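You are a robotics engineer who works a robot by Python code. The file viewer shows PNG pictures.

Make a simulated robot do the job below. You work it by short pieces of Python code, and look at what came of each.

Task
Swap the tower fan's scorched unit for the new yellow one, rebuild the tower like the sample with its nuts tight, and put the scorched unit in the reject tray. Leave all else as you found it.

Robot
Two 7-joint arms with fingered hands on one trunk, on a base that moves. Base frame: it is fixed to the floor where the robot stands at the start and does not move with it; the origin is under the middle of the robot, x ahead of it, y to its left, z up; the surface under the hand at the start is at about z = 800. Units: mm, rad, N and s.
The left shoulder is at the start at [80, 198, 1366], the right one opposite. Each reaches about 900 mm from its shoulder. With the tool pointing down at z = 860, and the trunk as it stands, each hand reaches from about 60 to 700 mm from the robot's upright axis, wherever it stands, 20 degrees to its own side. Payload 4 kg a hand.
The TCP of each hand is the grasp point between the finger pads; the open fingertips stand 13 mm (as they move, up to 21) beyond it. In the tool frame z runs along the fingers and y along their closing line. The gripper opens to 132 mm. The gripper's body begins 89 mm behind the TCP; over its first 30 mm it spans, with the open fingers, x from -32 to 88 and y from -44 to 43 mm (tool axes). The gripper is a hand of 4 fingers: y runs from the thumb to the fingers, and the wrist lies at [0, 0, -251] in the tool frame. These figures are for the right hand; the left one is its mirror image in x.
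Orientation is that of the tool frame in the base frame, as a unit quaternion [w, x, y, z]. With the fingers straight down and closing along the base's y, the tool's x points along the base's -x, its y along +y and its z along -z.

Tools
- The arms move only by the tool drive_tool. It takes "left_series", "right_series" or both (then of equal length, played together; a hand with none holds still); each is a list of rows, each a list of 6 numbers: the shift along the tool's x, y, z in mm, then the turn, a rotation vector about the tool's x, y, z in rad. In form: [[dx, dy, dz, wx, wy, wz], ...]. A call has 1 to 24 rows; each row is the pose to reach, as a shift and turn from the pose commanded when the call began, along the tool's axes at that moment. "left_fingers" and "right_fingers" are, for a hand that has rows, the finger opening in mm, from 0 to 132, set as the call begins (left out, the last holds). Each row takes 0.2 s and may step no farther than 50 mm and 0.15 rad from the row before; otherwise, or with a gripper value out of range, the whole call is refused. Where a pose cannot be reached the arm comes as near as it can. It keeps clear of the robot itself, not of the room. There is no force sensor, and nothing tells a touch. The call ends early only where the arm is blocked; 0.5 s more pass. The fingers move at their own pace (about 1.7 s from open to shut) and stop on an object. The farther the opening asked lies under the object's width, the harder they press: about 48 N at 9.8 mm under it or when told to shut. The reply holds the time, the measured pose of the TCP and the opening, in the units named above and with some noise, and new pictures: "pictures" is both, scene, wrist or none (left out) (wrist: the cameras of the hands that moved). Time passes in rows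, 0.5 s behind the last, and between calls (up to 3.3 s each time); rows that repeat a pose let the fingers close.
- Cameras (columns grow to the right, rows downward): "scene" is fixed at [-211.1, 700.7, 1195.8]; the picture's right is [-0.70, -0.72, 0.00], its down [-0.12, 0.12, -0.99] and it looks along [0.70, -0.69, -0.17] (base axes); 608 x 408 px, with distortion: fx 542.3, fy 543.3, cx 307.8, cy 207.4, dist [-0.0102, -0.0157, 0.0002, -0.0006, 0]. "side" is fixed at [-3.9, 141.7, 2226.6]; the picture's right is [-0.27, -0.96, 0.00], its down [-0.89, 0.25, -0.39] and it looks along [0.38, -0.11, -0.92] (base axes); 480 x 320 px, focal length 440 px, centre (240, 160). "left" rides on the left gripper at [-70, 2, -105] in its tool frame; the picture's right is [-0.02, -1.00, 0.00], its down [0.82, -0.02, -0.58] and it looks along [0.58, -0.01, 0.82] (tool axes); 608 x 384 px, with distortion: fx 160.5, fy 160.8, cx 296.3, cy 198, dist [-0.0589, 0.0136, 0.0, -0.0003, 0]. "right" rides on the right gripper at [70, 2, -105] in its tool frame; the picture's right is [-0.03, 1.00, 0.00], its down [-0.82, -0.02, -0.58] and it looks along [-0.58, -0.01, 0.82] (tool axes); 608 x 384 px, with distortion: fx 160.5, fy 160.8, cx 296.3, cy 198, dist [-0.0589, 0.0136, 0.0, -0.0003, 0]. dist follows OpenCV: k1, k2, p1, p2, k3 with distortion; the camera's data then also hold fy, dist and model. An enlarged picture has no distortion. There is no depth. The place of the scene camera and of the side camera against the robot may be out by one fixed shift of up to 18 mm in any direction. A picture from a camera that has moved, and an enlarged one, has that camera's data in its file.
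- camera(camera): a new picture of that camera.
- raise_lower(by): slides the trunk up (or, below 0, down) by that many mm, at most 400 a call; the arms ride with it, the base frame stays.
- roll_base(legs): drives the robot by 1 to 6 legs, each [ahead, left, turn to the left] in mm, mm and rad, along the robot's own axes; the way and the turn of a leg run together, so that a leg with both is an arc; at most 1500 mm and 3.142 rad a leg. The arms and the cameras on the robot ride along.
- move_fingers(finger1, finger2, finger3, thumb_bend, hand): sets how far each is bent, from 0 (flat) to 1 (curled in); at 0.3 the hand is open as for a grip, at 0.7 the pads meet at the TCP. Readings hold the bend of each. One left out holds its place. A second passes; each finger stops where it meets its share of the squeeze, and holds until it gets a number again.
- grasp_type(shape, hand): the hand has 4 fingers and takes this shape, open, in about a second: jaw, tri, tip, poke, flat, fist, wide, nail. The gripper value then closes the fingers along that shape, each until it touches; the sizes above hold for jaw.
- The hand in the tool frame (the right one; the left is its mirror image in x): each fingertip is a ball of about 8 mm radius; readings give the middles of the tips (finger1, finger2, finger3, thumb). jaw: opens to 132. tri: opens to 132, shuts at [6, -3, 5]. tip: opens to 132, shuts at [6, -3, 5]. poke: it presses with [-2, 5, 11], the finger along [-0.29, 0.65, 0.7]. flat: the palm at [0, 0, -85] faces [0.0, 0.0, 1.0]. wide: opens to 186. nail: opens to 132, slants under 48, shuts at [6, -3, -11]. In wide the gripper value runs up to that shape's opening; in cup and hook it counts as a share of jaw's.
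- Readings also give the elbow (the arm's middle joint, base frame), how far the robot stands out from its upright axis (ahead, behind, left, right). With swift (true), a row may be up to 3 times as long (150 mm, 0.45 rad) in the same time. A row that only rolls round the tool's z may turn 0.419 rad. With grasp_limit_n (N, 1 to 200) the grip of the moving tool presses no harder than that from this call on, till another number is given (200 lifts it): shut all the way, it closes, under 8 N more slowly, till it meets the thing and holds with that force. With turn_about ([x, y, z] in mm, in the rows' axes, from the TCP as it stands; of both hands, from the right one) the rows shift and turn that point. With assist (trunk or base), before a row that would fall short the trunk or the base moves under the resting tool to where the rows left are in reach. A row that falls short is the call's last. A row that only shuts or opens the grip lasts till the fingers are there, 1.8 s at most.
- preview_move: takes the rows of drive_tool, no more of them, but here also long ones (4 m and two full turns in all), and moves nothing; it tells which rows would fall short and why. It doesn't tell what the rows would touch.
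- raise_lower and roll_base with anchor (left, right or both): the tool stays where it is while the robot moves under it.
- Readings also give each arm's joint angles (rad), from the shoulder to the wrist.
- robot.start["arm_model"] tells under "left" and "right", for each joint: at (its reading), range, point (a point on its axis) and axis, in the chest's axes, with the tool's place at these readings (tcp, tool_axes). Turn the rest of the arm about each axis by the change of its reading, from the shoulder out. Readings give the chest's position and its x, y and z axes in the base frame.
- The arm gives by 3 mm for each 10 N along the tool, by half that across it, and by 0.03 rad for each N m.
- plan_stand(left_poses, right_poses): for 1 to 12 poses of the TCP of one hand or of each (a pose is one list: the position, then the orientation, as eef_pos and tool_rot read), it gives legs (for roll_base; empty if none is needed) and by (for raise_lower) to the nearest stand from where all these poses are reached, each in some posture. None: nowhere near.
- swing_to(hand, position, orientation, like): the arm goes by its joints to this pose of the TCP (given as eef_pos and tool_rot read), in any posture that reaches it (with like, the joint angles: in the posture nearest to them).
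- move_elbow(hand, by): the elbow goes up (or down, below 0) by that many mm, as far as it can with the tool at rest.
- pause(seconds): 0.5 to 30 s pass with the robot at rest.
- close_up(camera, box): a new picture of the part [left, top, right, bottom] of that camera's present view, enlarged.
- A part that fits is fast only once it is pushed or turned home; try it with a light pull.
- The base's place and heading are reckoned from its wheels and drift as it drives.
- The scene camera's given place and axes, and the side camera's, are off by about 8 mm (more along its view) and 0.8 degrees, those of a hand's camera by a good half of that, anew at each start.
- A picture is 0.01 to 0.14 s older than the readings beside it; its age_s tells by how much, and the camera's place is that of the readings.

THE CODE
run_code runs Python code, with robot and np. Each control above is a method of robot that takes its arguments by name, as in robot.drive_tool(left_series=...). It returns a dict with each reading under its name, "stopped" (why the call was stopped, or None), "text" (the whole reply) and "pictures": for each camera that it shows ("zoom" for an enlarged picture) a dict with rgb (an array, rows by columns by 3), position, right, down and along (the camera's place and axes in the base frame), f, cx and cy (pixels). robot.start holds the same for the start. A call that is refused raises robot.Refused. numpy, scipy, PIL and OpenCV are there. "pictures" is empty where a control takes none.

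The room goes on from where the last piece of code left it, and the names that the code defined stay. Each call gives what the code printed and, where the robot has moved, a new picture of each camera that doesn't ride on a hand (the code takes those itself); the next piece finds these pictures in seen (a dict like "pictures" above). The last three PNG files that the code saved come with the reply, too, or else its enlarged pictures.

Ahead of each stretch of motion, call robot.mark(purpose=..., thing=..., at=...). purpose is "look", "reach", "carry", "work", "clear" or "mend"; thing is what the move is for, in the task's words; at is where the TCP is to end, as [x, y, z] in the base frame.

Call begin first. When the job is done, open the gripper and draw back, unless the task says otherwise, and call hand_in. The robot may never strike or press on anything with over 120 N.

Request:
begin()

```text
The code runs in /workdir/runs/start0.
clock: 0.0
left_eef_pos: [503.2, 365.5, 986.6]
left_tool_rot: [0.0, 0.001, 1.0, 0.0]
left_grip_width: 132.1
left_shape: jaw
left_bend: [0.3, 0.3, 0.3, 0.3]
left_fingertips: [[-18.3, 73.8, 5.4], [18.0, 74.3, 5.3], [17.8, -73.5, 5.7], [-18.1, -74.3, 4.7]]
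left_joint angles: [0.38, -0.138, 1.461, 0.518, 0.855, -2.323, 2.047]
left_elbow: [218.6, 252.3, 1195.8]
right_eef_pos: [611.3, -171.8, 986.3]
right_tool_rot: [-0.001, 0.0, 1.0, 0.0]
right_grip_width: 132.0
right_shape: jaw
right_bend: [0.3, 0.3, 0.3, 0.3]
right_fingertips: [[17.5, 74.7, 5.1], [-17.6, 74.3, 4.7], [-18.0, -74.5, 5.2], [18.5, -74.5, 5.0]]
right_joint angles: [-0.049, 0.506, 0.414, 1.079, 2.03, 2.658, 0.506]
right_elbow: [315.4, -188.4, 1146.5]
trunk travel left (down, up): [-775.0, 65.0]
robot x, y, heading: [0.4, -2.5, -0.0]
stands out: [672.0, 275.0, 450.0, 275.0]
chest position: [4.1, 0.6, 1364.8]
chest axes: [[1.0, 0.0, -0.0028], [0.0, 1.0, -0.0005], [0.0028, 0.0005, 1.0]]
at 0 s; pictures: scene, side
```

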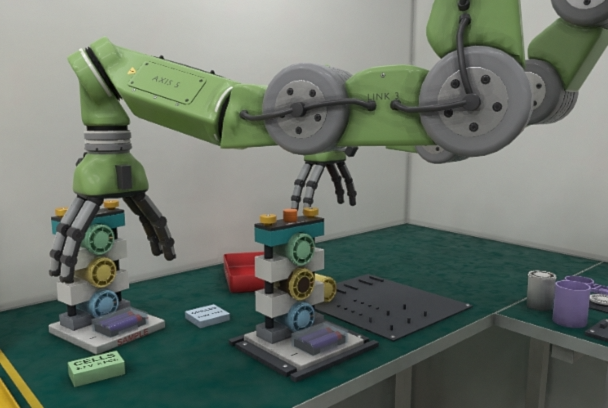

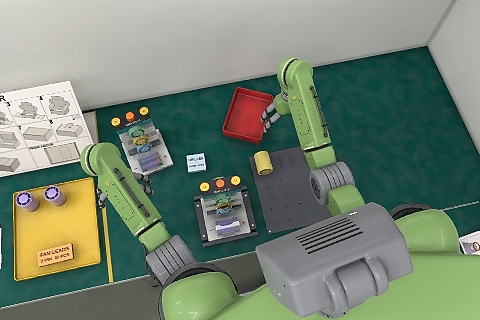

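```python
from PIL import Image
import cv2, json
print(robot.start.keys())
print(json.dumps({k:v for k,v in robot.start['arm_model'].items()},default=str)[:3000])
def save(p,name):
    Image.fromarray(p['rgb']).save(name)
def cu(cam,box,name):
    r=robot.close_up(camera=cam,box=box)
    p=r['pictures']['zoom']; save(p,name); return p
z1=cu('scene',[220,195,380,385],'a.png')
z2=cu('scene',[30,190,190,360],'b.png')
z3=cu('side',[180,140,330,255],'c.png')
print({k:(v if k!='rgb' else v.shape) for k,v in z1.items()})
```

```text
dict_keys(['stopped', 'text', 'clock', 'left_eef_pos', 'left_tool_rot', 'left_grip_width', 'left_shape', 'left_bend', 'left_fingertips', 'left_joint angles', 'left_elbow', 'right_eef_pos', 'right_tool_rot', 'right_grip_width', 'right_shape', 'right_bend', 'right_fingertips', 'right_joint angles', 'right_elbow', 'trunk travel left (down, up)', 'robot x, y, heading', 'stands out', 'chest position', 'chest axes', 'pictures', 'arm_model'])
{"left": {"at": [0.37978, -0.13806, 1.46049, 0.51784, 0.85608, -2.32391, 2.04692], "range": [[-1.8675, 1.8675], [-1.15192, 2.16421], [-0.45379, 1.65806], [0.03491, 2.56563], [-2.86234, 2.86234], [-2.86234, 2.86234], [-3.00197, 3.00197]], "point": [[75.9, 196.8, 100.5], [76.2, 196.9, 0.5], [55.2, 188.4, -166.0], [214.6, 252.0, -171.8], [310.9, 290.4, -180.2], [496.5, 364.5, -124.4], [497.0, 364.7, -194.4]], "axis": [[-0.0028, -0.0005, 1.0], [0.3706, -0.9288, 0.0006], [0.3706, -0.9288, 0.0006], [0.3706, -0.9288, 0.0006], [-0.8945, -0.3571, -0.269], [-0.4006, -0.7706, 0.4957], [-0.0061, -0.0027, 1.0]], "slides": [false, false, false, false, false, false, false], "tcp": [498.1, 365.2, -375.8], "tool_axes": [[-1.0, 0.0008, -0.0061], [0.0008, 1.0, 0.0027], [0.0061, 0.0027, -1.0]]}, "right": {"at": [-0.04835, 0.50562, 0.41417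, 1.07931, 2.02912, 2.65761, 0.50684], "range": [[-1.8675, 1.8675], [-1.15192, 2.16421], [-0.45379, 1.65806], [0.03491, 2.56563], [-2.86234, 2.86234], [-2.86234, 2.86234], [-3.00197, 3.00197]], "point": [[75.9, -198.3, 100.3], [76.2, -198.2, 0.3], [157.8, -194.2, -146.4], [313.3, -186.7, -219.1], [416.9, -181.7, -211.0], [605.2, -172.6, -124.3], [605.5, -172.5, -194.3]], "axis": [[0.0028, 0.0005, -1.0], [0.0483, -0.9988, -0.0004], [0.0483, -0.9988, -0.0004], [0.0483, -0.9988, -0.0004], [0.9074, 0.0437, 0.4179], [0.7595, 0.4206, -0.4963], [0.0047, 0.0006, -1.0]], "slides": [false, false, false, false, false, false, false], "tcp": [606.4, -172.4, -375.7], "tool_axes": [[-1.0, 0.0001, -0.0047], [0.0001, 1.0, 0.0006], [0.0047, 0.0006, -1.0]]}}
{'position': array([-211.1,  700.7, 1195.8]), 'right': array([-0.6987, -0.7154,  0.    ]), 'down': array([-0.1223,  0.1194, -0.9853]), 'along': array([ 0.7048, -0.6885, -0.1709]), 'f': 1169.4, 'cx': 320.6, 'cy': 26.7, 'age_s': 0.087, 'rgb': (410, 608, 3)}
at 0 s; pictures: a.png, b.png, c.png
```

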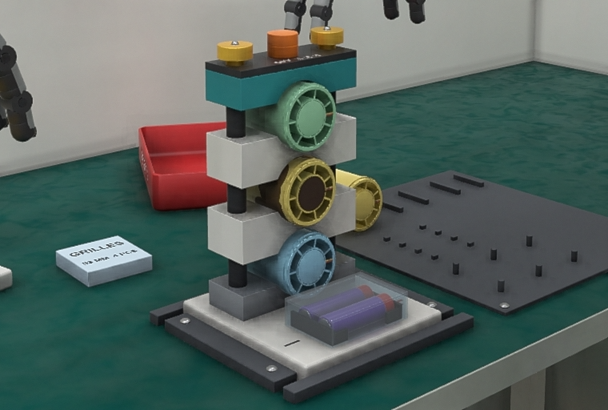

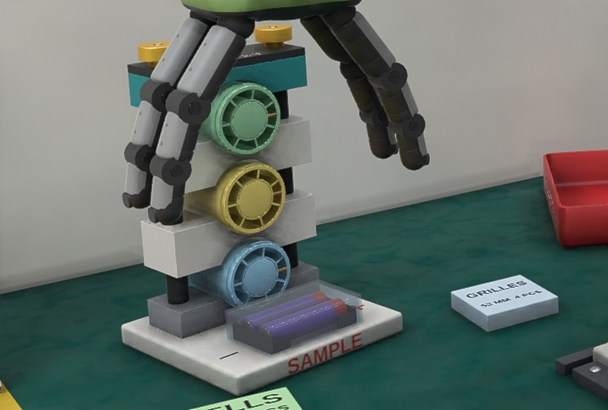

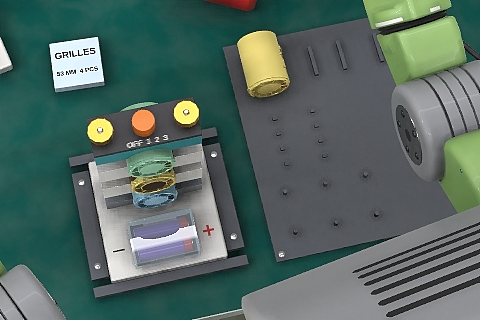

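```python
z1=cu('scene',[245,200,345,290],'a.png')
z2=cu('scene',[245,270,345,360],'b.png')
z3=cu('scene',[310,260,480,345],'c.png')
```

```text
at 0 s; pictures: a.png, b.png, c.png
```

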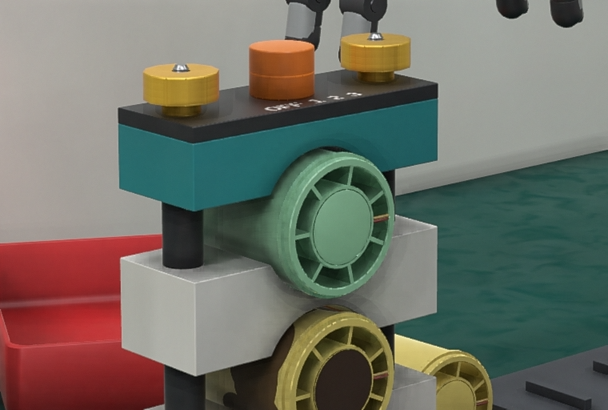

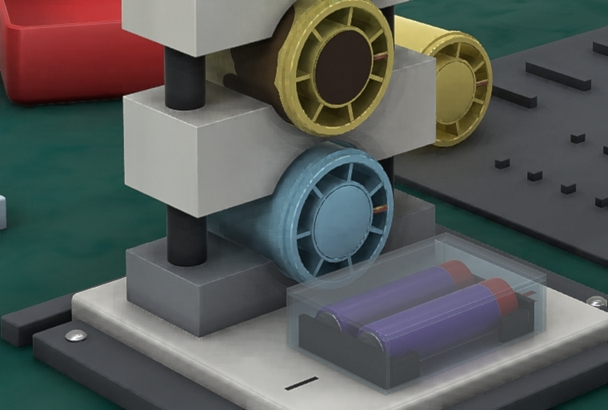

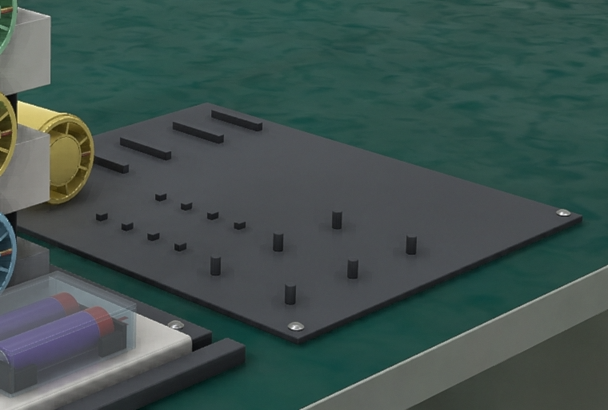

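```python
z1=cu('side',[0,75,110,180],'a.png')
z2=cu('side',[100,100,190,180],'b.png')
z3=cu('side',[185,170,265,250],'c.png')
```

```text
at 0 s; pictures: a.png, b.png, c.png
```

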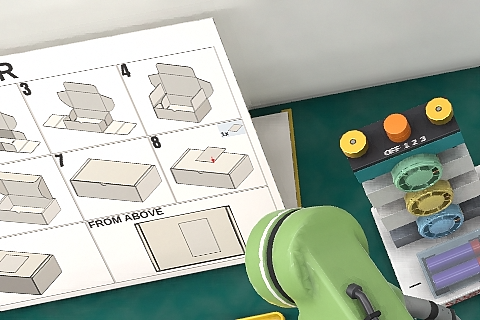

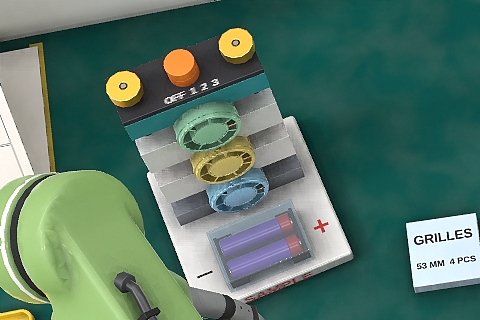

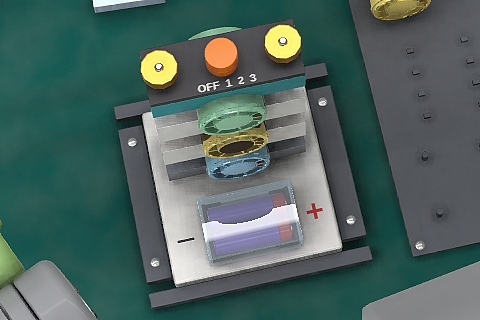

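```python
r=robot.camera(camera='left'); L0=r['pictures']['left']; save(L0,'a.png')
r=robot.camera(camera='right'); R0=r['pictures']['right']; save(R0,'b.png')
z3=cu('side',[215,80,345,240],'c.png')
for p in (L0,R0): print({k:(v if k!='rgb' else v.shape) for k,v in p.items()})
```

```text
{'position': array([ 572.2,  367.1, 1091.6]), 'right': array([ 0.0251, -0.9997, -0.0019]), 'down': array([-0.8161, -0.0216,  0.5775]), 'along': array([-0.5772, -0.013 , -0.8164]), 'f': 160.5, 'cx': 296.3, 'cy': 198.0, 'fy': 160.8, 'dist': array([-0.0589,  0.0136,  0.    , -0.0003,  0.    ]), 'model': 'radial', 'age_s': 0.08, 'rgb': (384, 608, 3)}
{'position': array([ 542.4, -171.3, 1091.8]), 'right': array([2.650e-02, 9.997e-01, 1.000e-04]), 'down': array([ 0.8157, -0.0217,  0.5782]), 'along': array([ 0.578 , -0.0153, -0.8159]), 'f': 160.5, 'cx': 296.3, 'cy': 198.0, 'fy': 160.8, 'dist': array([-0.0589,  0.0136,  0.    , -0.0003,  0.    ]), 'model': 'radial', 'age_s': 0.108, 'rgb': (384, 608, 3)}
at 0 s; pictures: a.png, b.png, c.png
```

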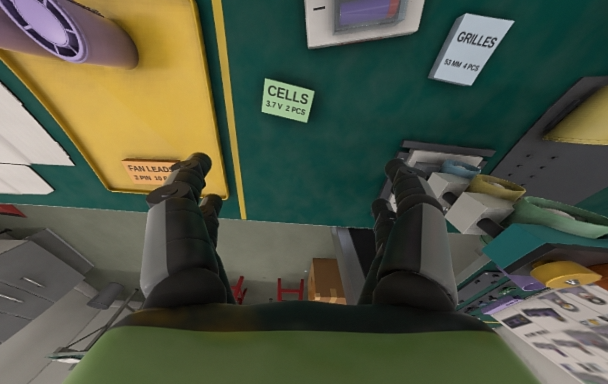

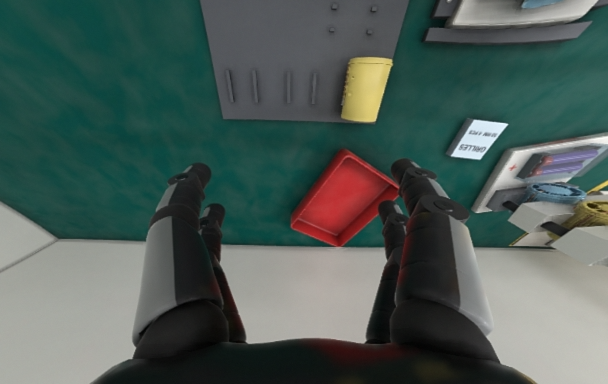

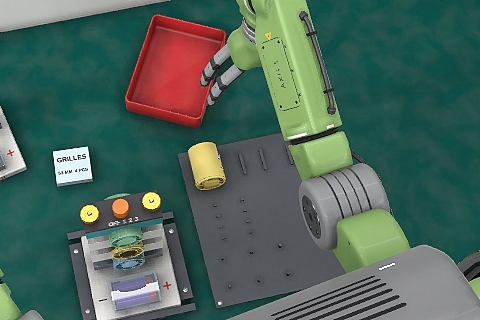

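```python
Zs={}
Zs['top']=cu('scene',[250,203,330,250],'a.png')
Zs['mat']=cu('side',[245,140,330,235],'b.png')
Zs['stop']=cu('side',[195,170,245,205],'c.png')
for k in Zs: print(k,{k:(v if k!='rgb' else v.shape) for k,v in Zs[k].items()})
```

```text
top {'position': array([-211.1,  700.7, 1195.8]), 'right': array([-0.6987, -0.7154,  0.    ]), 'down': array([-0.1223,  0.1194, -0.9853]), 'along': array([ 0.7048, -0.6885, -0.1709]), 'f': 4120.9, 'cx': 438.9, 'cy': 60.0, 'age_s': 0.087, 'rgb': (410, 608, 3)}
mat {'position': array([  -3.9,  141.7, 2226.6]), 'right': array([-0.2681, -0.9634,  0.    ]), 'down': array([-0.8857,  0.2465, -0.3934]), 'along': array([ 0.379 , -0.1055, -0.9194]), 'f': 1480.7, 'cx': 80.0, 'cy': 67.4, 'age_s': 0.08, 'rgb': (320, 480, 3)}
stop {'position': array([  -3.9,  141.7, 2226.6]), 'right': array([-0.2681, -0.9634,  0.    ]), 'down': array([-0.8857,  0.2465, -0.3934]), 'along': array([ 0.379 , -0.1055, -0.9194]), 'f': 4019.2, 'cx': 422.9, 'cy': -91.4, 'age_s': 0.08, 'rgb': (320, 480, 3)}
at 0 s; pictures: a.png, b.png, c.png
```

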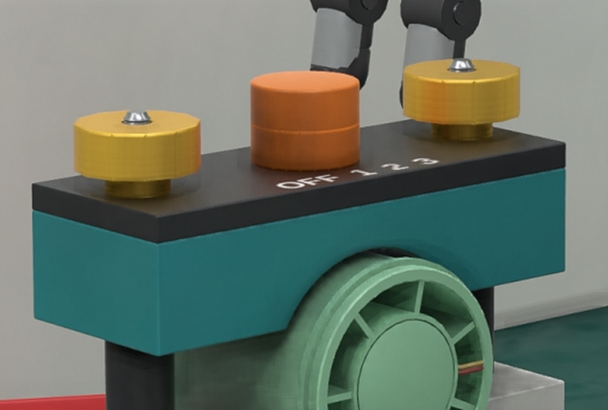

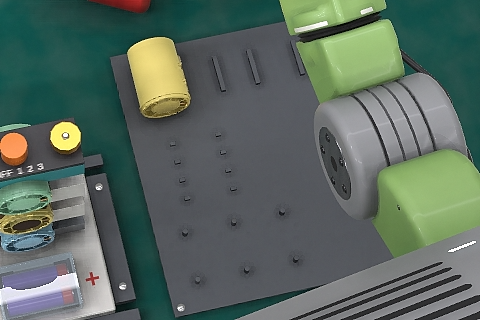

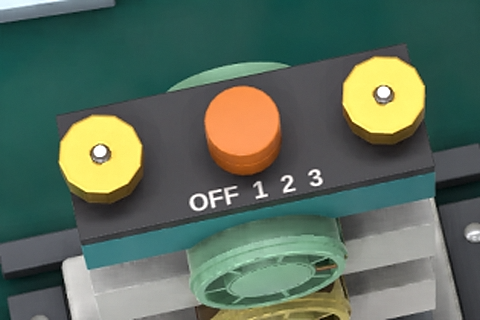

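```python
Zs['r1']=cu('right',[195,0,415,135],'a.png')
Zs['l1']=cu('left',[380,120,608,310],'b.png')
Zs['r2']=cu('right',[460,120,608,260],'c.png')
```

```text
at 0 s; pictures: a.png, b.png, c.png
```

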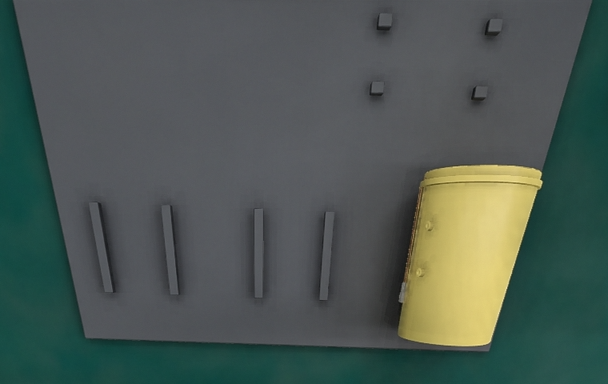

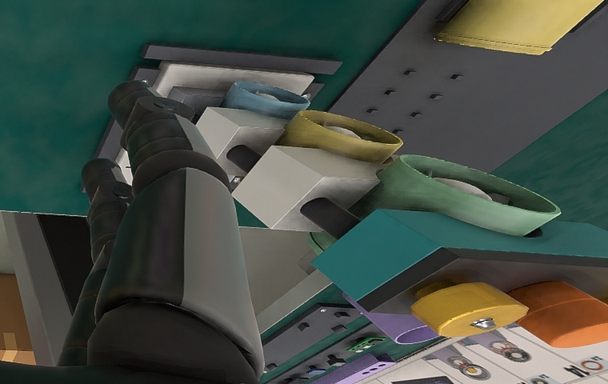

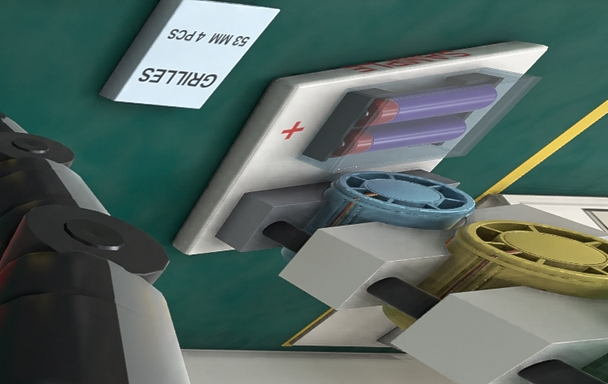

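```python
Zs['l2']=cu('left',[480,270,608,384],'a.png')
Zs['r3']=cu('right',[325,45,405,130],'b.png')
Zs['s3']=cu('scene',[480,230,608,360],'c.png')
```

```text
at 0 s; pictures: a.png, b.png, c.png
```

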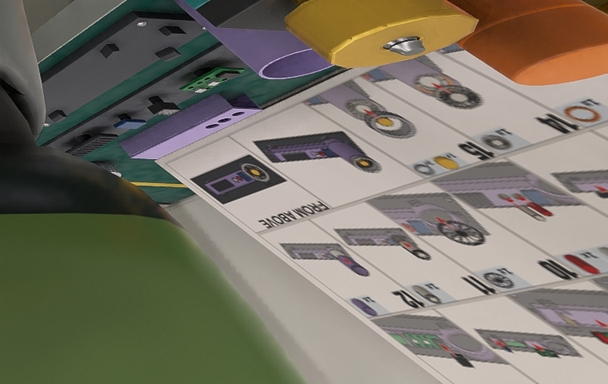

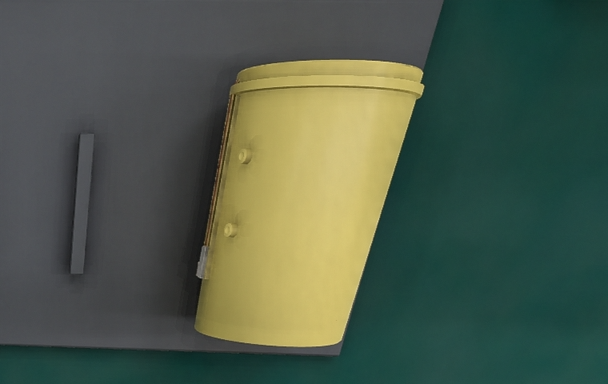

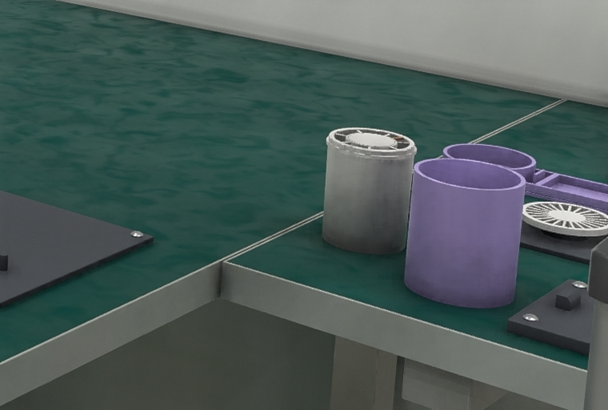

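```python
from scipy.spatial.transform import Rotation as Rot
from scipy.optimize import least_squares
np.set_printoptions(precision=1,suppress=True,linewidth=160)
def camR(p):
    M=np.array([p['right'],p['down'],p['along']],float).T
    U,S,Vt=np.linalg.svd(M); return U@Vt
def Kd(p):
    K=np.array([[p['f'],0,p['cx']],[0,p.get('fy',p['f']),p['cy']],[0,0,1.]])
    d=np.array(p.get('dist',np.zeros(5)),float); return K,d
def ray(p,u,v):
    K,d=Kd(p)
    x=cv2.undistortPointsIter(np.array([[[u,v]]],float),K,d,None,None,(3,100,1e-9))[0,0]
    w=camR(p)@np.array([x[0],x[1],1.]); return np.array(p['position'],float),w/np.linalg.norm(w)
def proj(p,X):
    K,d=Kd(p); X=np.atleast_2d(np.array(X,float))
    Xc=(X-np.array(p['position']))@camR(p)
    uv,_=cv2.projectPoints(Xc,np.zeros(3),np.zeros(3),K,d); return uv[:,0]
def onz(p,u,v,z):
    o,w=ray(p,u,v); return o+w*(z-o[2])/w[2]
def tri(*obs):
    A=np.zeros((3,3));b=np.zeros(3);rs=[]
    for p,u,v in obs:
        o,w=ray(p,u,v);M=np.eye(3)-np.outer(w,w);A+=M;b+=M@o;rs.append((o,M))
    X=np.linalg.solve(A,b); return X,[round(float(np.linalg.norm(M@(X-o))),1) for o,M in rs]
T,S=Zs['top'],Zs['stop']
for n,a,b in [('Ltip',(136,112),(100,152)),('Rtip',(461,60),(383,93)),('knob',(305,81),(242,123)),('FL',(157,220),(81,243)),('BL',(32,184),(56,116)),('FR',(565,142),(433,172))]:
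    print(n,tri((T,*a),(S,*b)))
print(robot.start['pictures'].keys())
for k,p in robot.start['pictures'].items(): print({k:(v if k!='rgb' else v.shape) for k,v in p.items()})
Zs['sfR']=cu('scene',[280,150,370,215],'a.png')
Zs['sfL']=cu('scene',[40,190,190,295],'b.png')
Zs['dfR']=cu('side',[245,85,305,135],'c.png')
```

```text
Ltip (array([ 444.7,  133.8, 1031.6]), [12.3, 12.3])
Rtip (array([ 439.7,   41.7, 1032.7]), [11.9, 11.9])
knob (array([ 441.7,   87.8, 1033.2]), [12.1, 12.1])
FL (array([ 423.3,  146.5, 1013.3]), [12.2, 12.2])
BL (array([ 466.9,  144.5, 1014.2]), [12.5, 12.5])
FR (array([ 416. ,   31.8, 1015.7]), [12.0, 12.0])
dict_keys(['scene', 'right', 'left', 'side'])
{'position': array([-211.1,  700.7, 1195.8]), 'right': array([-0.7, -0.7,  0. ]), 'down': array([-0.1,  0.1, -1. ]), 'along': array([ 0.7, -0.7, -0.2]), 'f': 542.3, 'cx': 307.8, 'cy': 207.4, 'fy': 543.3, 'dist': array([-0., -0.,  0., -0.,  0.]), 'model': 'radial', 'age_s': 0.087, 'rgb': (408, 608, 3)}
{'position': array([ 542.4, -171.3, 1091.8]), 'right': array([0., 1., 0.]), 'down': array([ 0.8, -0. ,  0.6]), 'along': array([ 0.6, -0. , -0.8]), 'f': 160.5, 'cx': 296.3, 'cy': 198.0, 'fy': 160.8, 'dist': array([-0.1,  0. ,  0. , -0. ,  0. ]), 'model': 'radial', 'age_s': 0.108, 'rgb': (384, 608, 3)}
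{'position': array([ 572.2,  367.1, 1091.6]), 'right': array([ 0., -1., -0.]), 'down': array([-0.8, -0. ,  0.6]), 'along': array([-0.6, -0. , -0.8]), 'f': 160.5, 'cx': 296.3, 'cy': 198.0, 'fy': 160.8, 'dist': array([-0.1,  0. ,  0. , -0. ,  0. ]), 'model': 'radial', 'age_s': 0.08, 'rgb': (384, 608, 3)}
{'position': array([  -3.9,  141.7, 2226.6]), 'right': array([-0.3, -1. ,  0. ]), 'down': array([-0.9,  0.2, -0.4]), 'along': array([ 0.4, -0.1, -0.9]), 'f': 439.6, 'cx': 240.0, 'cy': 160.0, 'age_s': 0.08, 'rgb': (320, 480, 3)}
at 0 s; pictures: a.png, b.png, c.png
```

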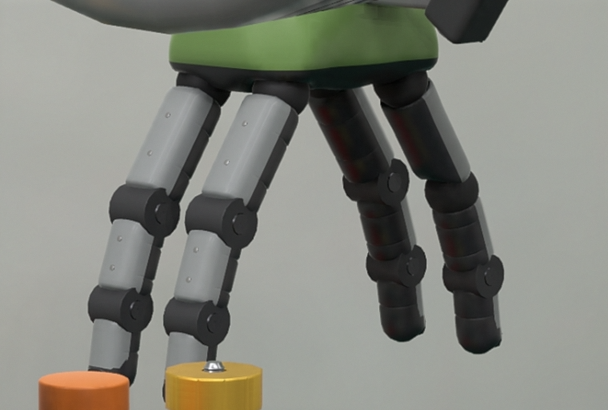

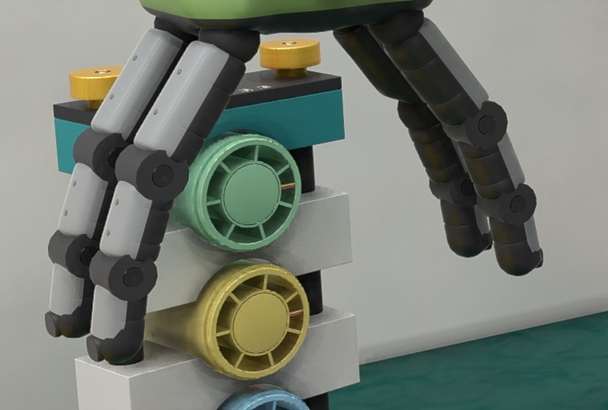

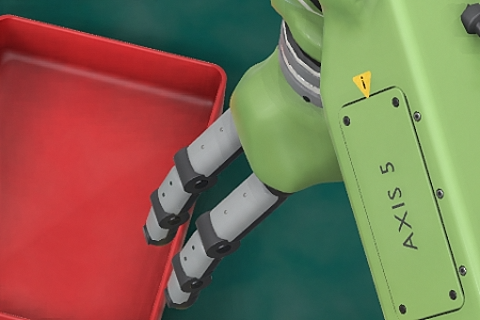

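```python
Zs['gS']=cu('scene',[160,285,260,352],'a.png')
Zs['gD']=cu('side',[150,130,230,183],'b.png')
Zs['gL']=cu('left',[400,0,550,95],'c.png')
```

```text
at 0 s; pictures: a.png, b.png, c.png
```

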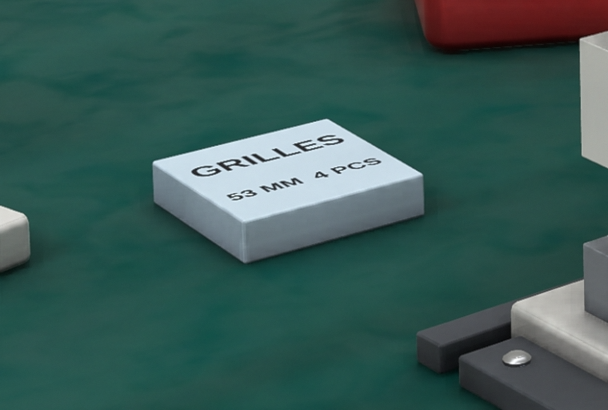

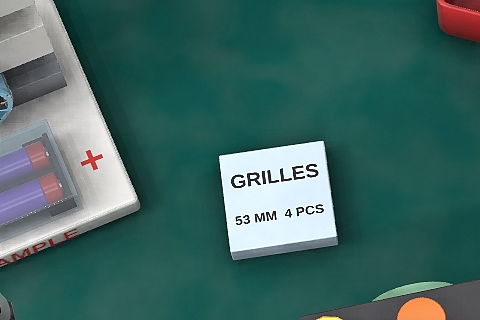

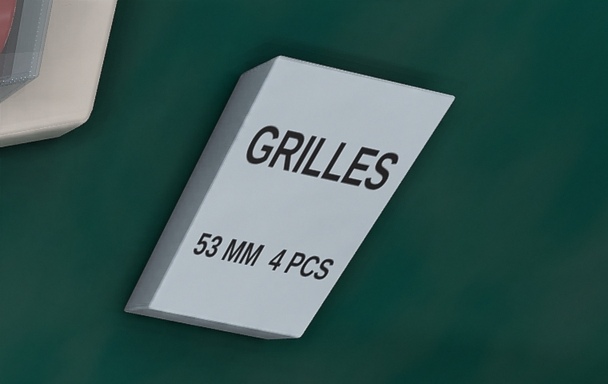

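```python
Zs['fL']=cu('left',[150,120,450,250],'a.png')
Zs['fR']=cu('right',[150,120,450,250],'b.png')
Zs['dfL']=cu('side',[85,160,175,220],'c.png')
st=robot.start
def q2R(q): return Rot.from_quat([q[1],q[2],q[3],q[0]]).as_matrix()
def R2q(R):
    q=Rot.from_matrix(R).as_quat(); return [q[3],q[0],q[1],q[2]]
tips={}
for h in ('left','right'):
    tips[h]=np.array(st[h+'_eef_pos'])+np.array(st[h+'_fingertips'])@q2R(st[h+'_tool_rot']).T
print(tips)
print('sfR',proj(Zs['sfR'],tips['right']));print('sfL',proj(Zs['sfL'],tips['left']))
print('dfR',proj(Zs['dfR'],tips['right']));print('dfL',proj(Zs['dfL'],tips['left']))
print('fL',proj(Zs['fL'],tips['left']));print('fR',proj(Zs['fR'],tips['right']))
```

```text
{'left': array([[521.6, 439.3, 981.2],
       [485.3, 439.8, 981.3],
       [485.3, 292. , 980.9],
       [521.2, 291.2, 981.9]]), 'right': array([[ 593.8,  -97.1,  981.2],
       [ 628.9,  -97.5,  981.6],
       [ 629.3, -246.3,  981.1],
       [ 592.8, -246.3,  981.3]])}
sfR [[220.  414.1]
 [149.  399.4]
 [436.4 350.1]
 [510.9 361.3]]
sfL [[119.9 328.9]
 [160.  351.7]
 [549.2 270.9]
 [502.9 250.8]]
dfR [[156.6 282. ]
 [137.3 221.3]
 [418.5 151.6]
 [442.  212.5]]
dfL [[ 63.1 174.7]
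 [ 71.5 234.8]
 [334.6 167.4]
 [323.8 108.5]]
fL [[105.1 155.9]
 [130.4 230.9]
 [454.8 237.4]
 [487.9 167. ]]
fR [[491.7 157.2]
 [464.6 230.1]
 [137.6 236.9]
 [107.2 164.4]]
at 0 s; pictures: a.png, b.png, c.png
```

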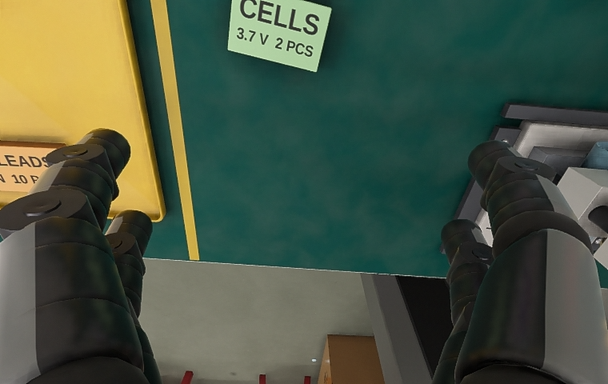

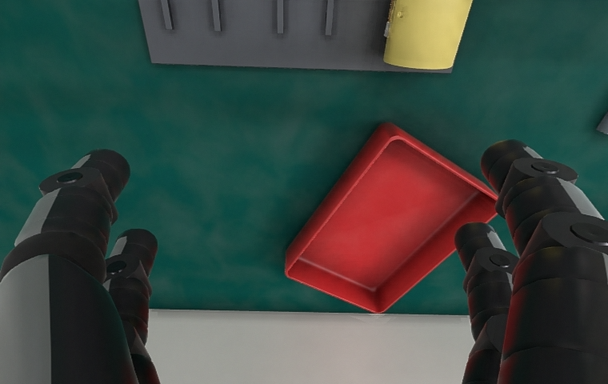

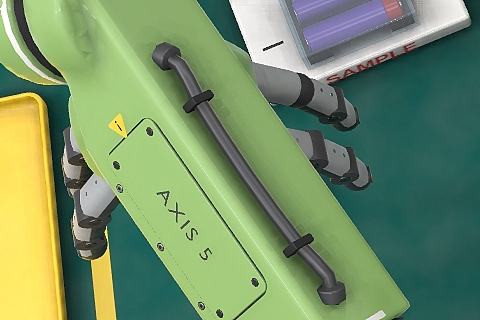

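```python
Zs['gR']=cu('right',[420,90,540,170],'a.png')
Zs['tR']=cu('right',[380,0,608,110],'b.png')
Zs['cS']=cu('scene',[40,300,175,395],'c.png')
```

```text
at 0 s; pictures: a.png, b.png, c.png
```

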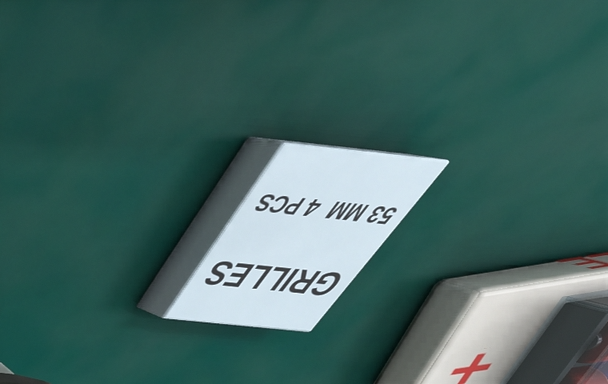

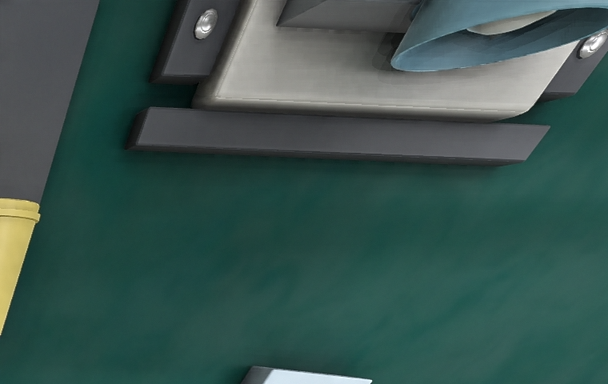

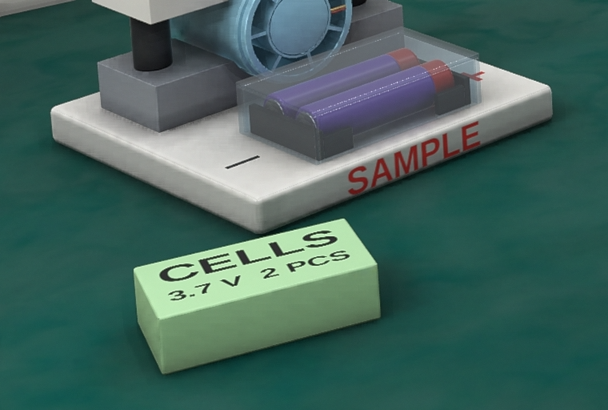

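```python
Zs['mS']=cu('scene',[315,265,415,345],'a.png')
Zs['mD']=cu('side',[245,145,310,200],'b.png')
Zs['mD2']=cu('side',[245,185,320,240],'c.png')
```

```text
at 0 s; pictures: a.png, b.png, c.png
```

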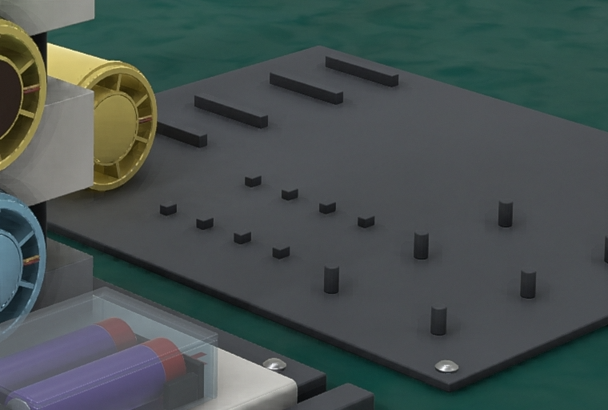

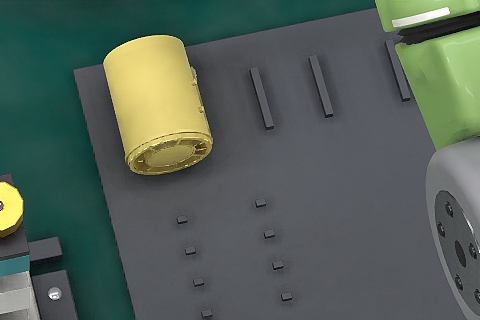

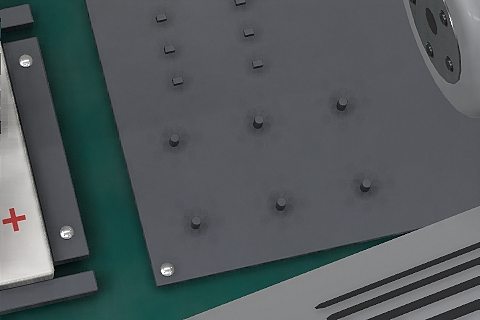

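```python
Zs['bS']=cu('scene',[225,300,385,390],'a.png')
Zs['bD']=cu('side',[188,180,265,250],'b.png')
Zs['nS']=cu('scene',[40,195,135,245],'c.png')
```

```text
at 0 s; pictures: a.png, b.png, c.png
```

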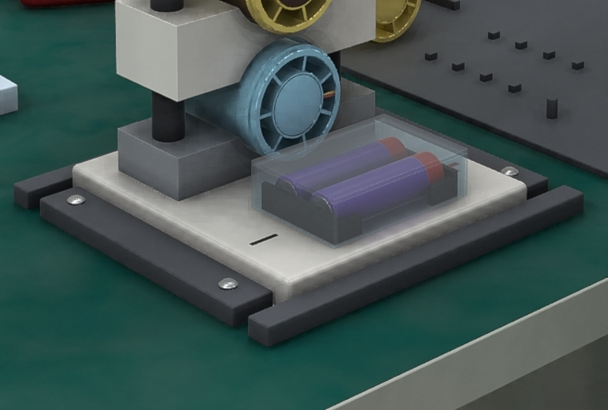

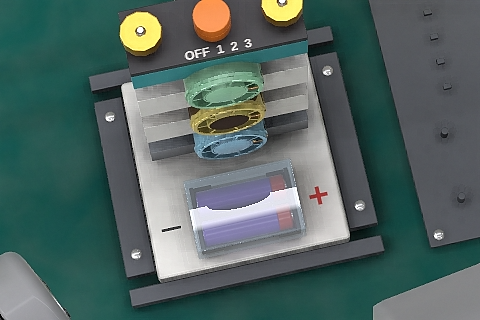

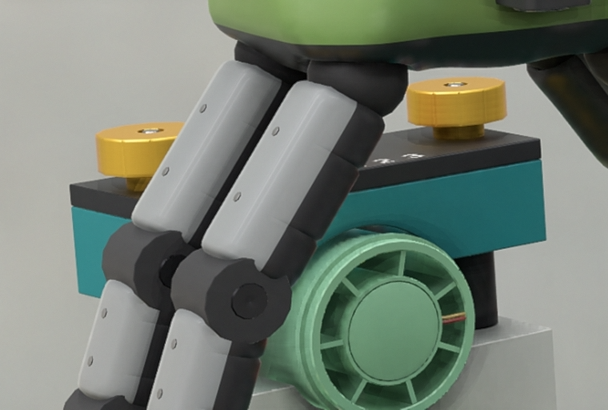

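```python
Zs['L0']=L0;Zs['R0']=R0
src={'top':'S','stop':'D','gS':'S','gD':'D','gL':'L','gR':'R','cS':'S','fL':'L','fR':'R','L0':'L','R0':'R','mS':'S','mD':'D','mD2':'D','r1':'R','bS':'S','bD':'D','tR':'R','l1':'L','sfR':'S','sfL':'S','dfR':'D','dfL':'D','nS':'S','r2':'R','r3':'R','mat':'D'}
OB={
'gTL':[('gS',153,161),('gD',219,155),('gL',278,56),('gR',312,331)],
'gTR':[('gS',327,119),('gD',324,141),('gL',455,96),('gR',162,317)],
'gBR':[('gS',424,175),('gD',338,236),('gL',300,337),('gR',283,141)],
'gBL':[('gS',243,222),('gD',230,251),('gL',147,308),('gR',449,160)],
'gBLb':[('gS',245,263),('gL',124,311)],
'gBRb':[('gS',424,214),('gR',248,137)],
'cTR':[('cS',344,219),('fL',332,8)],'cBR':[('cS',377,263),('fL',317,71)],'cBL':[('cS',160,319),('fL',228,49)],
'bl1':[('mS',168,207),('mD',182,218),('r1',480,92)],'bl2':[('mS',205,221),('mD',190,250),('r1',494,25)],
'bl3':[('mS',242,236),('mD',198,281)],'bl4':[('mS',281,250),('mD',207,313)],
'br1':[('mS',253,179),('mD',261,202),('r1',377,88)],'br2':[('mS',290,192),('mD',269,233),('r1',385,20)],
'br3':[('mS',327,206),('mD',278,264)],'br4':[('mS',366,219),('mD',286,296)],
'p1f':[('mS',331,267),('mD2',174,139)],'p1n':[('mS',438,308),('mD2',196,221)],
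'p2f':[('mS',421,233),('mD2',258,120)],'p2n':[('mS',528,272),('mD2',281,202)],'p3f':[('mS',505,202),('mD2',342,103)],
'mscr':[('mS',447,365),('mD2',167,269)],
'sBL':[('bS',76,199),('bD',110,117),('tR',594,44)],'sFL':[('bS',228,283),('bD',136,254)],'sFR':[('bS',510,171),('bD',360,205),('mS',274,363)],'sBR':[('bD',327,71),('tR',206,23)],
'mFR':[('r1',85,338),('mS',320,45)],'mFL':[('r1',490,350),('mD',74,70)],
'r1n':[('r1',329,212),('mS',203,137),('mD',269,126)],'r1f':[('r1',324,299),('mD',254,68)],
'r2n':[('r1',259,209),('mS',264,117),('mD',328,115)],'r2f':[('r1',258,297),('mS',198,96),('mD',313,56)],
'r3n':[('r1',167,206),('mS',339,93)],'r3f':[('r1',173,294),('mS',273,73)],
'r4n':[('r1',95,203),('mS',395,76)],'r4f':[('r1',108,292),('mS',329,57)],
'Ltip':[('top',136,112),('stop',100,152),('l1',484,325)],'Rtip':[('top',461,60),('stop',383,93)],
'knob':[('top',305,81),('stop',242,123)],
'FL':[('top',157,220),('stop',81,243)],'BL':[('top',32,184),('stop',56,116)],'FR':[('top',565,142),('stop',433,172)],
}
KN=[('fL',tips['left'][0],105,153),('fL',tips['left'][1],131,229),('fL',tips['left'][2],463,239),('fL',tips['left'][3],492,165),
('fR',tips['right'][0],505,164),('fR',tips['right'][1],476,242),('fR',tips['right'][2],137,248),('fR',tips['right'][3],105,174),
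('sfR',tips['right'][2],401,320),('sfR',tips['right'][3],478,331),
('sfL',tips['left'][0],70,317),('sfL',tips['left'][1],118,343),('sfL',tips['left'][2],515,255),('sfL',tips['left'][3],465,237),
('dfR',tips['right'][0],183,292),('dfR',tips['right'][1],162,228),('dfL',tips['left'][1],88,243),('dfL',tips['left'][2],358,176),('dfL',tips['left'][3],345,117)]
def corr(p,c):
    q=dict(p); R=camR(p); q['position']=np.array(p['position'])+R@c[:3]
    R2=R@Rot.from_rotvec(c[3:6]).as_matrix(); q['right'],q['down'],q['along']=R2.T; return q
names=list(OB); cams=['S','D','L','R']
X0=np.array([tri(*[(Zs[z],u,v) for z,u,v in OB[n]])[0] for n in names])
groups=[['gTL','gTR','gBR','gBL'],['bl1','bl2','bl3','bl4','br1','br2','br3','br4'],['p1f','p1n','p2f','p2n','p3f'],['sBL','sFL','sFR','sBR'],['r1n','r1f','r2n','r2f','r3n','r3f','r4n','r4f'],['cTR','cBR','cBL'],['mFR','mFL'],['FL','BL','FR'],['Ltip','Rtip'],['gBLb','gBRb']]
def res(x):
    C={c:x[6*i:6*i+6] for i,c in enumerate(cams)}; X=x[24:].reshape(-1,3); r=[]
    P={z:corr(Zs[z],C[src[z]]) for z in src}
    for n,Xi in zip(names,X):
        for z,u,v in OB[n]: r+=list((proj(P[z],Xi)[0]-[u,v])/1.5)
    for z,Xi,u,v in KN:
        d=np.linalg.norm(Xi-P[z]['position']); r+=list((proj(P[z],Xi)[0]-[u,v])*d/P[z]['f']/1.5)
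    for c in cams:
        sp,sr=(12,0.012) if c in 'SD' else (3,0.007)
        r+=list(C[c][:3]/sp)+list(C[c][3:]/sr)
    for g in groups:
        zz=np.array([X[names.index(n),2] for n in g]); r+=list((zz-zz.mean())/0.3)
    return np.array(r)
sol=least_squares(res,np.r_[np.zeros(24),X0.ravel()],loss='soft_l1',x_scale=np.r_[np.tile([1,1,1,.002,.002,.002],4),np.ones(X0.size)])
CAL={c:sol.x[6*i:6*i+6] for i,c in enumerate(cams)}
for c in cams: print(c,CAL[c][:3],np.degrees(CAL[c][3:]))
PT=dict(zip(names,sol.x[24:].reshape(-1,3)))
P={z:corr(Zs[z],CAL[src[z]]) for z in src}
for n in names: print(n,PT[n],[ (z,np.round(proj(P[z],PT[n])[0]-[u,v],1).tolist()) for z,u,v in OB[n]])
for z,Xi,u,v in KN: print(z,(proj(P[z],Xi)[0]-[u,v])*np.linalg.norm(Xi-P[z]['position'])/P[z]['f'])
```

```text
S [ 3.5 -0.2 14.3] [-0.5  0.5  0. ]
D [-7.9  1.4  3.8] [ 0.2 -0.2  0.1]
L [-1.4  0.9  0.8] [ 0.1 -0.   0. ]
R [-2.  -3.8  4.8] [ 0.3  0.1 -0.1]
gTL [652.9 166.2 814.7] [('gS', [-0.9, 0.9]), ('gD', [0.1, 0.4]), ('gL', [0.4, 0.0]), ('gR', [-0.7, -0.8])]
gTR [646.2 105.  814.5] [('gS', [0.5, 0.1]), ('gD', [-0.4, -1.1]), ('gL', [0.1, 0.1]), ('gR', [0.4, -0.0])]
gBR [585.2 111.8 814.6] [('gS', [0.3, -0.7]), ('gD', [-0.7, -0.4]), ('gL', [-0.6, 0.5]), ('gR', [-0.3, 0.4])]
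gBL [592.4 173.1 814.5] [('gS', [-0.1, 0.1]), ('gD', [0.8, 0.1]), ('gL', [0.4, -0.4]), ('gR', [0.7, -0.0])]
gBLb [592.3 172.8 801.6] [('gS', [0.5, -0.4]), ('gL', [-0.8, -0.5])]
gBRb [585.5 112.1 801.6] [('gS', [-0.1, -0.0]), ('gR', [-0.1, -0.1])]
cTR [567.9 342.9 821.2] [('cS', [0.2, -0.0]), ('fL', [-0.4, -0.2])]
cBR [526.2 350.9 821.2] [('cS', [0.2, 0.4]), ('fL', [-0.1, -0.5])]
cBL [539.3 420.7 821.2] [('cS', [-0.1, -0.4]), ('fL', [-0.1, 0.4])]
bl1 [482.5 -79.  807.5] [('mS', [0.1, 0.0]), ('mD', [0.1, 0.9]), ('r1', [0.0, 0.5])]
bl2 [462.4 -77.9 807.5] [('mS', [0.2, 0.1]), ('mD', [0.4, 0.4]), ('r1', [0.3, 0.4])]
bl3 [442.8 -76.6 807.4] [('mS', [-0.2, -0.5]), ('mD', [0.1, 0.5])]
bl4 [422.9 -75.9 807.5] [('mS', [0.0, -0.2]), ('mD', [-0.1, 0.1])]
br1 [ 479.9 -126.9  807.5] [('mS', [-0.0, -0.2]), ('mD', [-0.2, 0.4]), ('r1', [-0.1, 0.1])]
br2 [ 459.8 -125.6  807.5] [('mS', [-0.1, 0.1]), ('mD', [0.2, 0.8]), ('r1', [-0.0, 0.3])]
br3 [ 440.3 -124.7  807.4] [('mS', [-0.0, -0.7]), ('mD', [-0.1, 0.3])]
br4 [ 420.3 -123.4  807.5] [('mS', [-0.3, 0.2]), ('mD', [0.4, 0.1])]
p1f [388.1 -62.1 814.4] [('mS', [0.4, 0.3]), ('mD2', [-0.4, -0.5])]
p1n [338.6 -59.6 814.3] [('mS', [0.4, -0.3]), ('mD2', [-0.7, -0.2])]
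p2f [ 385.6 -112.   814.4] [('mS', [-0.0, 0.4]), ('mD2', [0.1, -0.2])]
p2n [ 335.9 -109.4  814.3] [('mS', [0.1, -0.4]), ('mD2', [-0.2, 0.1])]
p3f [ 382.6 -161.5  814.4] [('mS', [0.4, 0.3]), ('mD2', [-0.4, -0.6])]
mscr [318.1 -37.1 806.5] [('mS', [-0.1, -0.0]), ('mD2', [0.1, 0.1])]
sBL [466.5 169.5 811.2] [('bS', [-0.2, 0.2]), ('bD', [-0.1, -1.0]), ('tR', [-0.2, -0.5])]
sFL [361.8 175.3 811.2] [('bS', [0.0, 0.3]), ('bD', [0.1, -0.3])]
sFR [353.   11.8 811.2] [('bS', [-0.3, -0.4]), ('bD', [-0.1, -0.2]), ('mS', [0.3, 0.4])]
sBR [457.2   6.2 811.1] [('bD', [0.7, -0.5]), ('tR', [0.4, 0.1])]
mFR [ 580.2 -293.1  804.7] [('r1', [-0.2, -0.3]), ('mS', [-0.3, -0.2])]
mFL [593.  -44.3 804.7] [('r1', [-0.5, -0.0]), ('mD', [-0.5, 0.3])]
r1n [ 524.2 -146.8  809.3] [('r1', [0.7, 0.1]), ('mS', [-0.2, -0.4]), ('mD', [1.2, 0.2])]
r1f [ 563.  -148.6  809.4] [('r1', [-0.6, 0.0]), ('mD', [-0.6, 0.3])]
r2n [ 521.9 -183.2  809.4] [('r1', [0.4, -0.4]), ('mS', [-0.5, 0.7]), ('mD', [1.3, -0.6])]
r2f [ 561.1 -185.8  809.3] [('r1', [0.4, 0.0]), ('mS', [0.3, -0.3]), ('mD', [0.0, -0.2])]
r3n [ 519.6 -231.1  809.4] [('r1', [-0.6, -0.2]), ('mS', [-0.6, 0.8])]
r3f [ 558.7 -234.   809.3] [('r1', [0.7, 0.5]), ('mS', [0.8, -0.2])]
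r4n [ 517.5 -267.9  809.4] [('r1', [-0.7, -0.3]), ('mS', [-0.9, 0.5])]
r4f [ 556.6 -270.8  809.3] [('r1', [0.5, 0.0]), ('mS', [0.4, -0.7])]
Ltip [ 444.7  134.7 1027. ] [('top', [-0.2, 0.2]), ('stop', [0.2, -0.0]), ('l1', [0.1, 0.8])]
Rtip [ 439.6   43.3 1027. ] [('top', [-0.5, 0.2]), ('stop', [0.6, 0.3])]
knob [ 441.6   89.1 1028.1] [('top', [-0.1, -0.0]), ('stop', [0.2, 0.1])]
FL [ 423.1  147.8 1009.5] [('top', [0.2, -1.2]), ('stop', [-0.5, 0.1])]
BL [ 466.8  145.2 1009.7] [('top', [-0.3, -0.0]), ('stop', [0.4, 0.2])]
FR [ 416.    33.7 1009.9] [('top', [0.5, 1.7]), ('stop', [-0.4, -0.7])]
fL [1.2 0.4]
fL [0.8 0.3]
fL [-2.2 -1.5]
fL [ 0.3 -0. ]
fR [-0.1  1.2]
fR [-0.6 -0.6]
fR [-0.5 -0.4]
fR [-0.3 -0.4]
sfR [ 0.6 -0.2]
sfR [-0.1 -0.1]
sfL [ 0.7 -0.1]
sfL [-2.1 -1. ]
sfL [-0.5  0.6]
sfL [ 0.8 -0.4]
dfR [-1.3 -1.1]
dfR [-0.7  0.5]
dfL [1.7 0.6]
dfL [-2.1 -0. ]
dfL [-1.  0.]
at 0 s; pictures: none, as the robot has not moved
```

```python
def czoom(cam,box,name):
    p=cu(cam,box,name); return corr(p,CAL[{'scene':'S','side':'D','left':'L','right':'R'}[cam]])
A1=czoom('scene',[248,235,338,295],'a.png')
A2=czoom('scene',[248,285,338,345],'b.png')
A3=czoom('scene',[285,262,345,312],'c.png')
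```

```text
at 0 s; pictures: a.png, b.png, c.png
```

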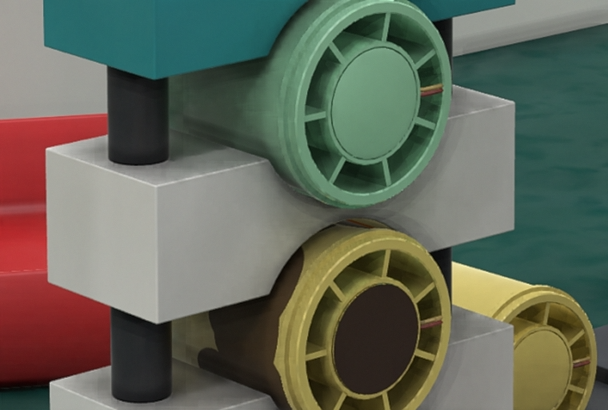

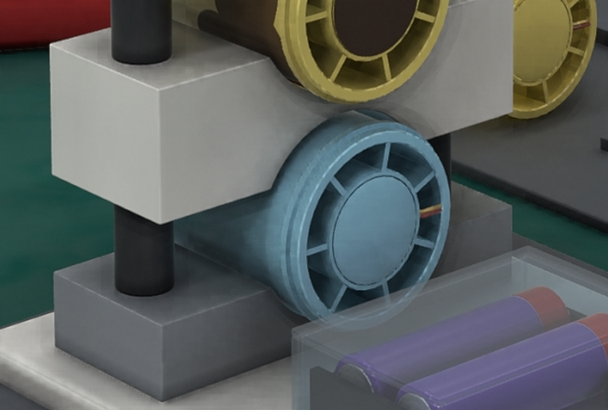

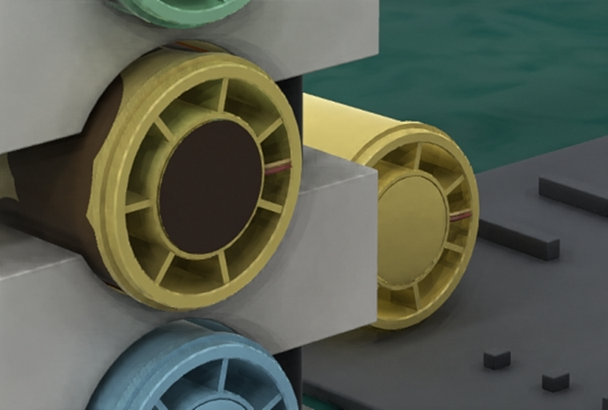

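```python
O=(PT['Ltip']+PT['Rtip'])/2; O[2]=0
dirs=[PT['Ltip']-PT['Rtip'],PT['FL']-PT['FR'],PT['sBL']-PT['sBR'],PT['sFL']-PT['sFR'],PT['mFL']-PT['mFR']]
print([round(float(np.degrees(np.arctan2(-d[0],d[1]))),2) for d in dirs])
YAW=np.radians(-3.2)
RT=Rot.from_euler('z',YAW).as_matrix()
def W(u,v,z): return O+RT@np.array([u,v,z],float)
def Tf(X): return (np.array(X)-O)@RT
def onu(p,a,b,u):
    o,w=ray(p,a,b);o=Tf(o);w=w@RT; return o+w*(u-o[0])/w[0]
def onv(p,a,b,v):
    o,w=ray(p,a,b);o=Tf(o);w=w@RT; return o+w*(v-o[1])/w[1]
for n in ['FL','BL','FR','Ltip','Rtip','knob']: print(n,Tf(PT[n]))
U0=-22
print('front-left edge')
for p,a,b,n in [(P['top'],157,220,'cap top'),(P['top'],157,242,'black/teal'),(P['top'],160,356,'cap bot'),(A1,155,79,'cap bot'),(A1,157,185,'s2 top'),(A1,159,323,'s2 bot'),(A2,160,89,'s1 top'),(A2,161,224,'s1 bot'),(A2,162,325,'s0 top'),(A2,163,401,'s0 bot'),
   (A1,514,102,'s2 topR'),(A1,514,229,'s2 botR'),(A1,268,161,'s2 top arcL'),(A1,270,294,'s2 bot arcL'),(P['top'],286,330,'cap arcL'),(P['top'],390,249,'cap arc top')]:
    print(n,onu(p,a,b,U0))
print('back-left', onv(A1,46,148,57.3),onv(A1,48,283,57.3),onv(A2,50,43,57.3))
print('sleeve',onv(A1,108,150,45.8),onv(A1,168,150,45.8),onu(A1,138,152,0))
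d=np.linalg.norm(W(0,45.8,950)-A1['position']); print('sleeve dia',60*d/A1['f'])
Tp=P['top']; d=np.linalg.norm(W(0,45.8,1020)-Tp['position']); print('nut dia',126*d/Tp['f'],'neck',66*d/Tp['f'],'rod',28*d/Tp['f'])
for a,b in [(136,112),(137,123),(137,165),(137,187)]: print(onu(Tp,a,b,0))
d=np.linalg.norm(W(0,0,1020)-Tp['position']); print('knob dia',109*d/Tp['f'])
# hubs
for p,a,b,n in [(A1,376,104,'green'),(A1,377,338,'scorch'),(A2,376,231,'blue')]: print(n,onv(p,a,b,0))
for a,b in [(376,5),(376,205)]: print(onv(A1,a,b,0))
for a,b in [(242,62),(268,308),(193,270),(343,245)]: print(Tf(onz(P['stop'],a,b,985)),Tf(onz(P['stop'],a,b,970)))
```

```text
[-3.22, -3.55, -3.27, -3.07, -2.96]
FL [ -22.4   57.7 1009.5]
BL [  21.5   57.5 1009.7]
FR [ -23.1  -56.6 1009.9]
Ltip [   0.    45.8 1027. ]
Rtip [  -0.   -45.8 1027. ]
knob [  -0.6    0.1 1028.1]
front-left edge
cap top [ -22.    57.5 1009.2]
black/teal [ -22.    57.5 1004.6]
cap bot [-22.   57.1 980.4]
cap bot [-22.   57.4 980.5]
s2 top [-22.   57.1 955. ]
s2 bot [-22.   57.  921.3]
s1 top [-22.   57.1 895.8]
s1 bot [-22.   57.3 862.2]
s0 top [-22.   57.3 836.6]
s0 bot [-22.   57.3 817.2]
s2 topR [-22.  -57.4 954.9]
s2 botR [-22.  -57.7 921.4]
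s2 top arcL [-22.   23.6 954.5]
s2 bot arcL [-22.   23.2 921.2]
cap arcL [-22.   23.4 980.3]
cap arc top [-22.   -5.8 993.4]
back-left [ 21.6  57.3 954.8] [ 21.8  57.3 920.7] [ 21.6  57.3 895.9]
sleeve [ 12.   45.8 954.2] [-11.7  45.8 959.2] [  0.   45.8 956.2]
sleeve dia 14.529667723547803
nut dia 26.59812604843989 neck 13.93235173965899 rod 5.910694677431087
[   0.    45.8 1027. ]
[   0.    45.5 1024.6]
[   0.    45.7 1015.6]
[   0.    45.8 1010.9]
knob dia 23.74887258472265
green [-34.4   0.  966.9]
scorch [-34.7   0.  908.2]
blue [-34.3   0.  848.8]
[-34.4   0.  991.4]
[-34.4   0.  941.7]
[ 36.6  -5.3 985. ] [ 42.4  -5.8 970. ]
[-48.4   3.2 985. ] [-43.6   2.8 970. ]
[-30.6  24.3 985. ] [-25.6  24.2 970. ]
[-32.8 -24.7 985. ] [-27.8 -25.5 970. ]
at 0 s; pictures: none, as the robot has not moved
```

```python
B1=czoom('scene',[50,110,190,215],'a.png')
B2=czoom('scene',[212,245,282,297],'b.png')
B3=czoom('right',[275,135,415,255],'c.png')
```

```text
at 0 s; pictures: a.png, b.png, c.png
```

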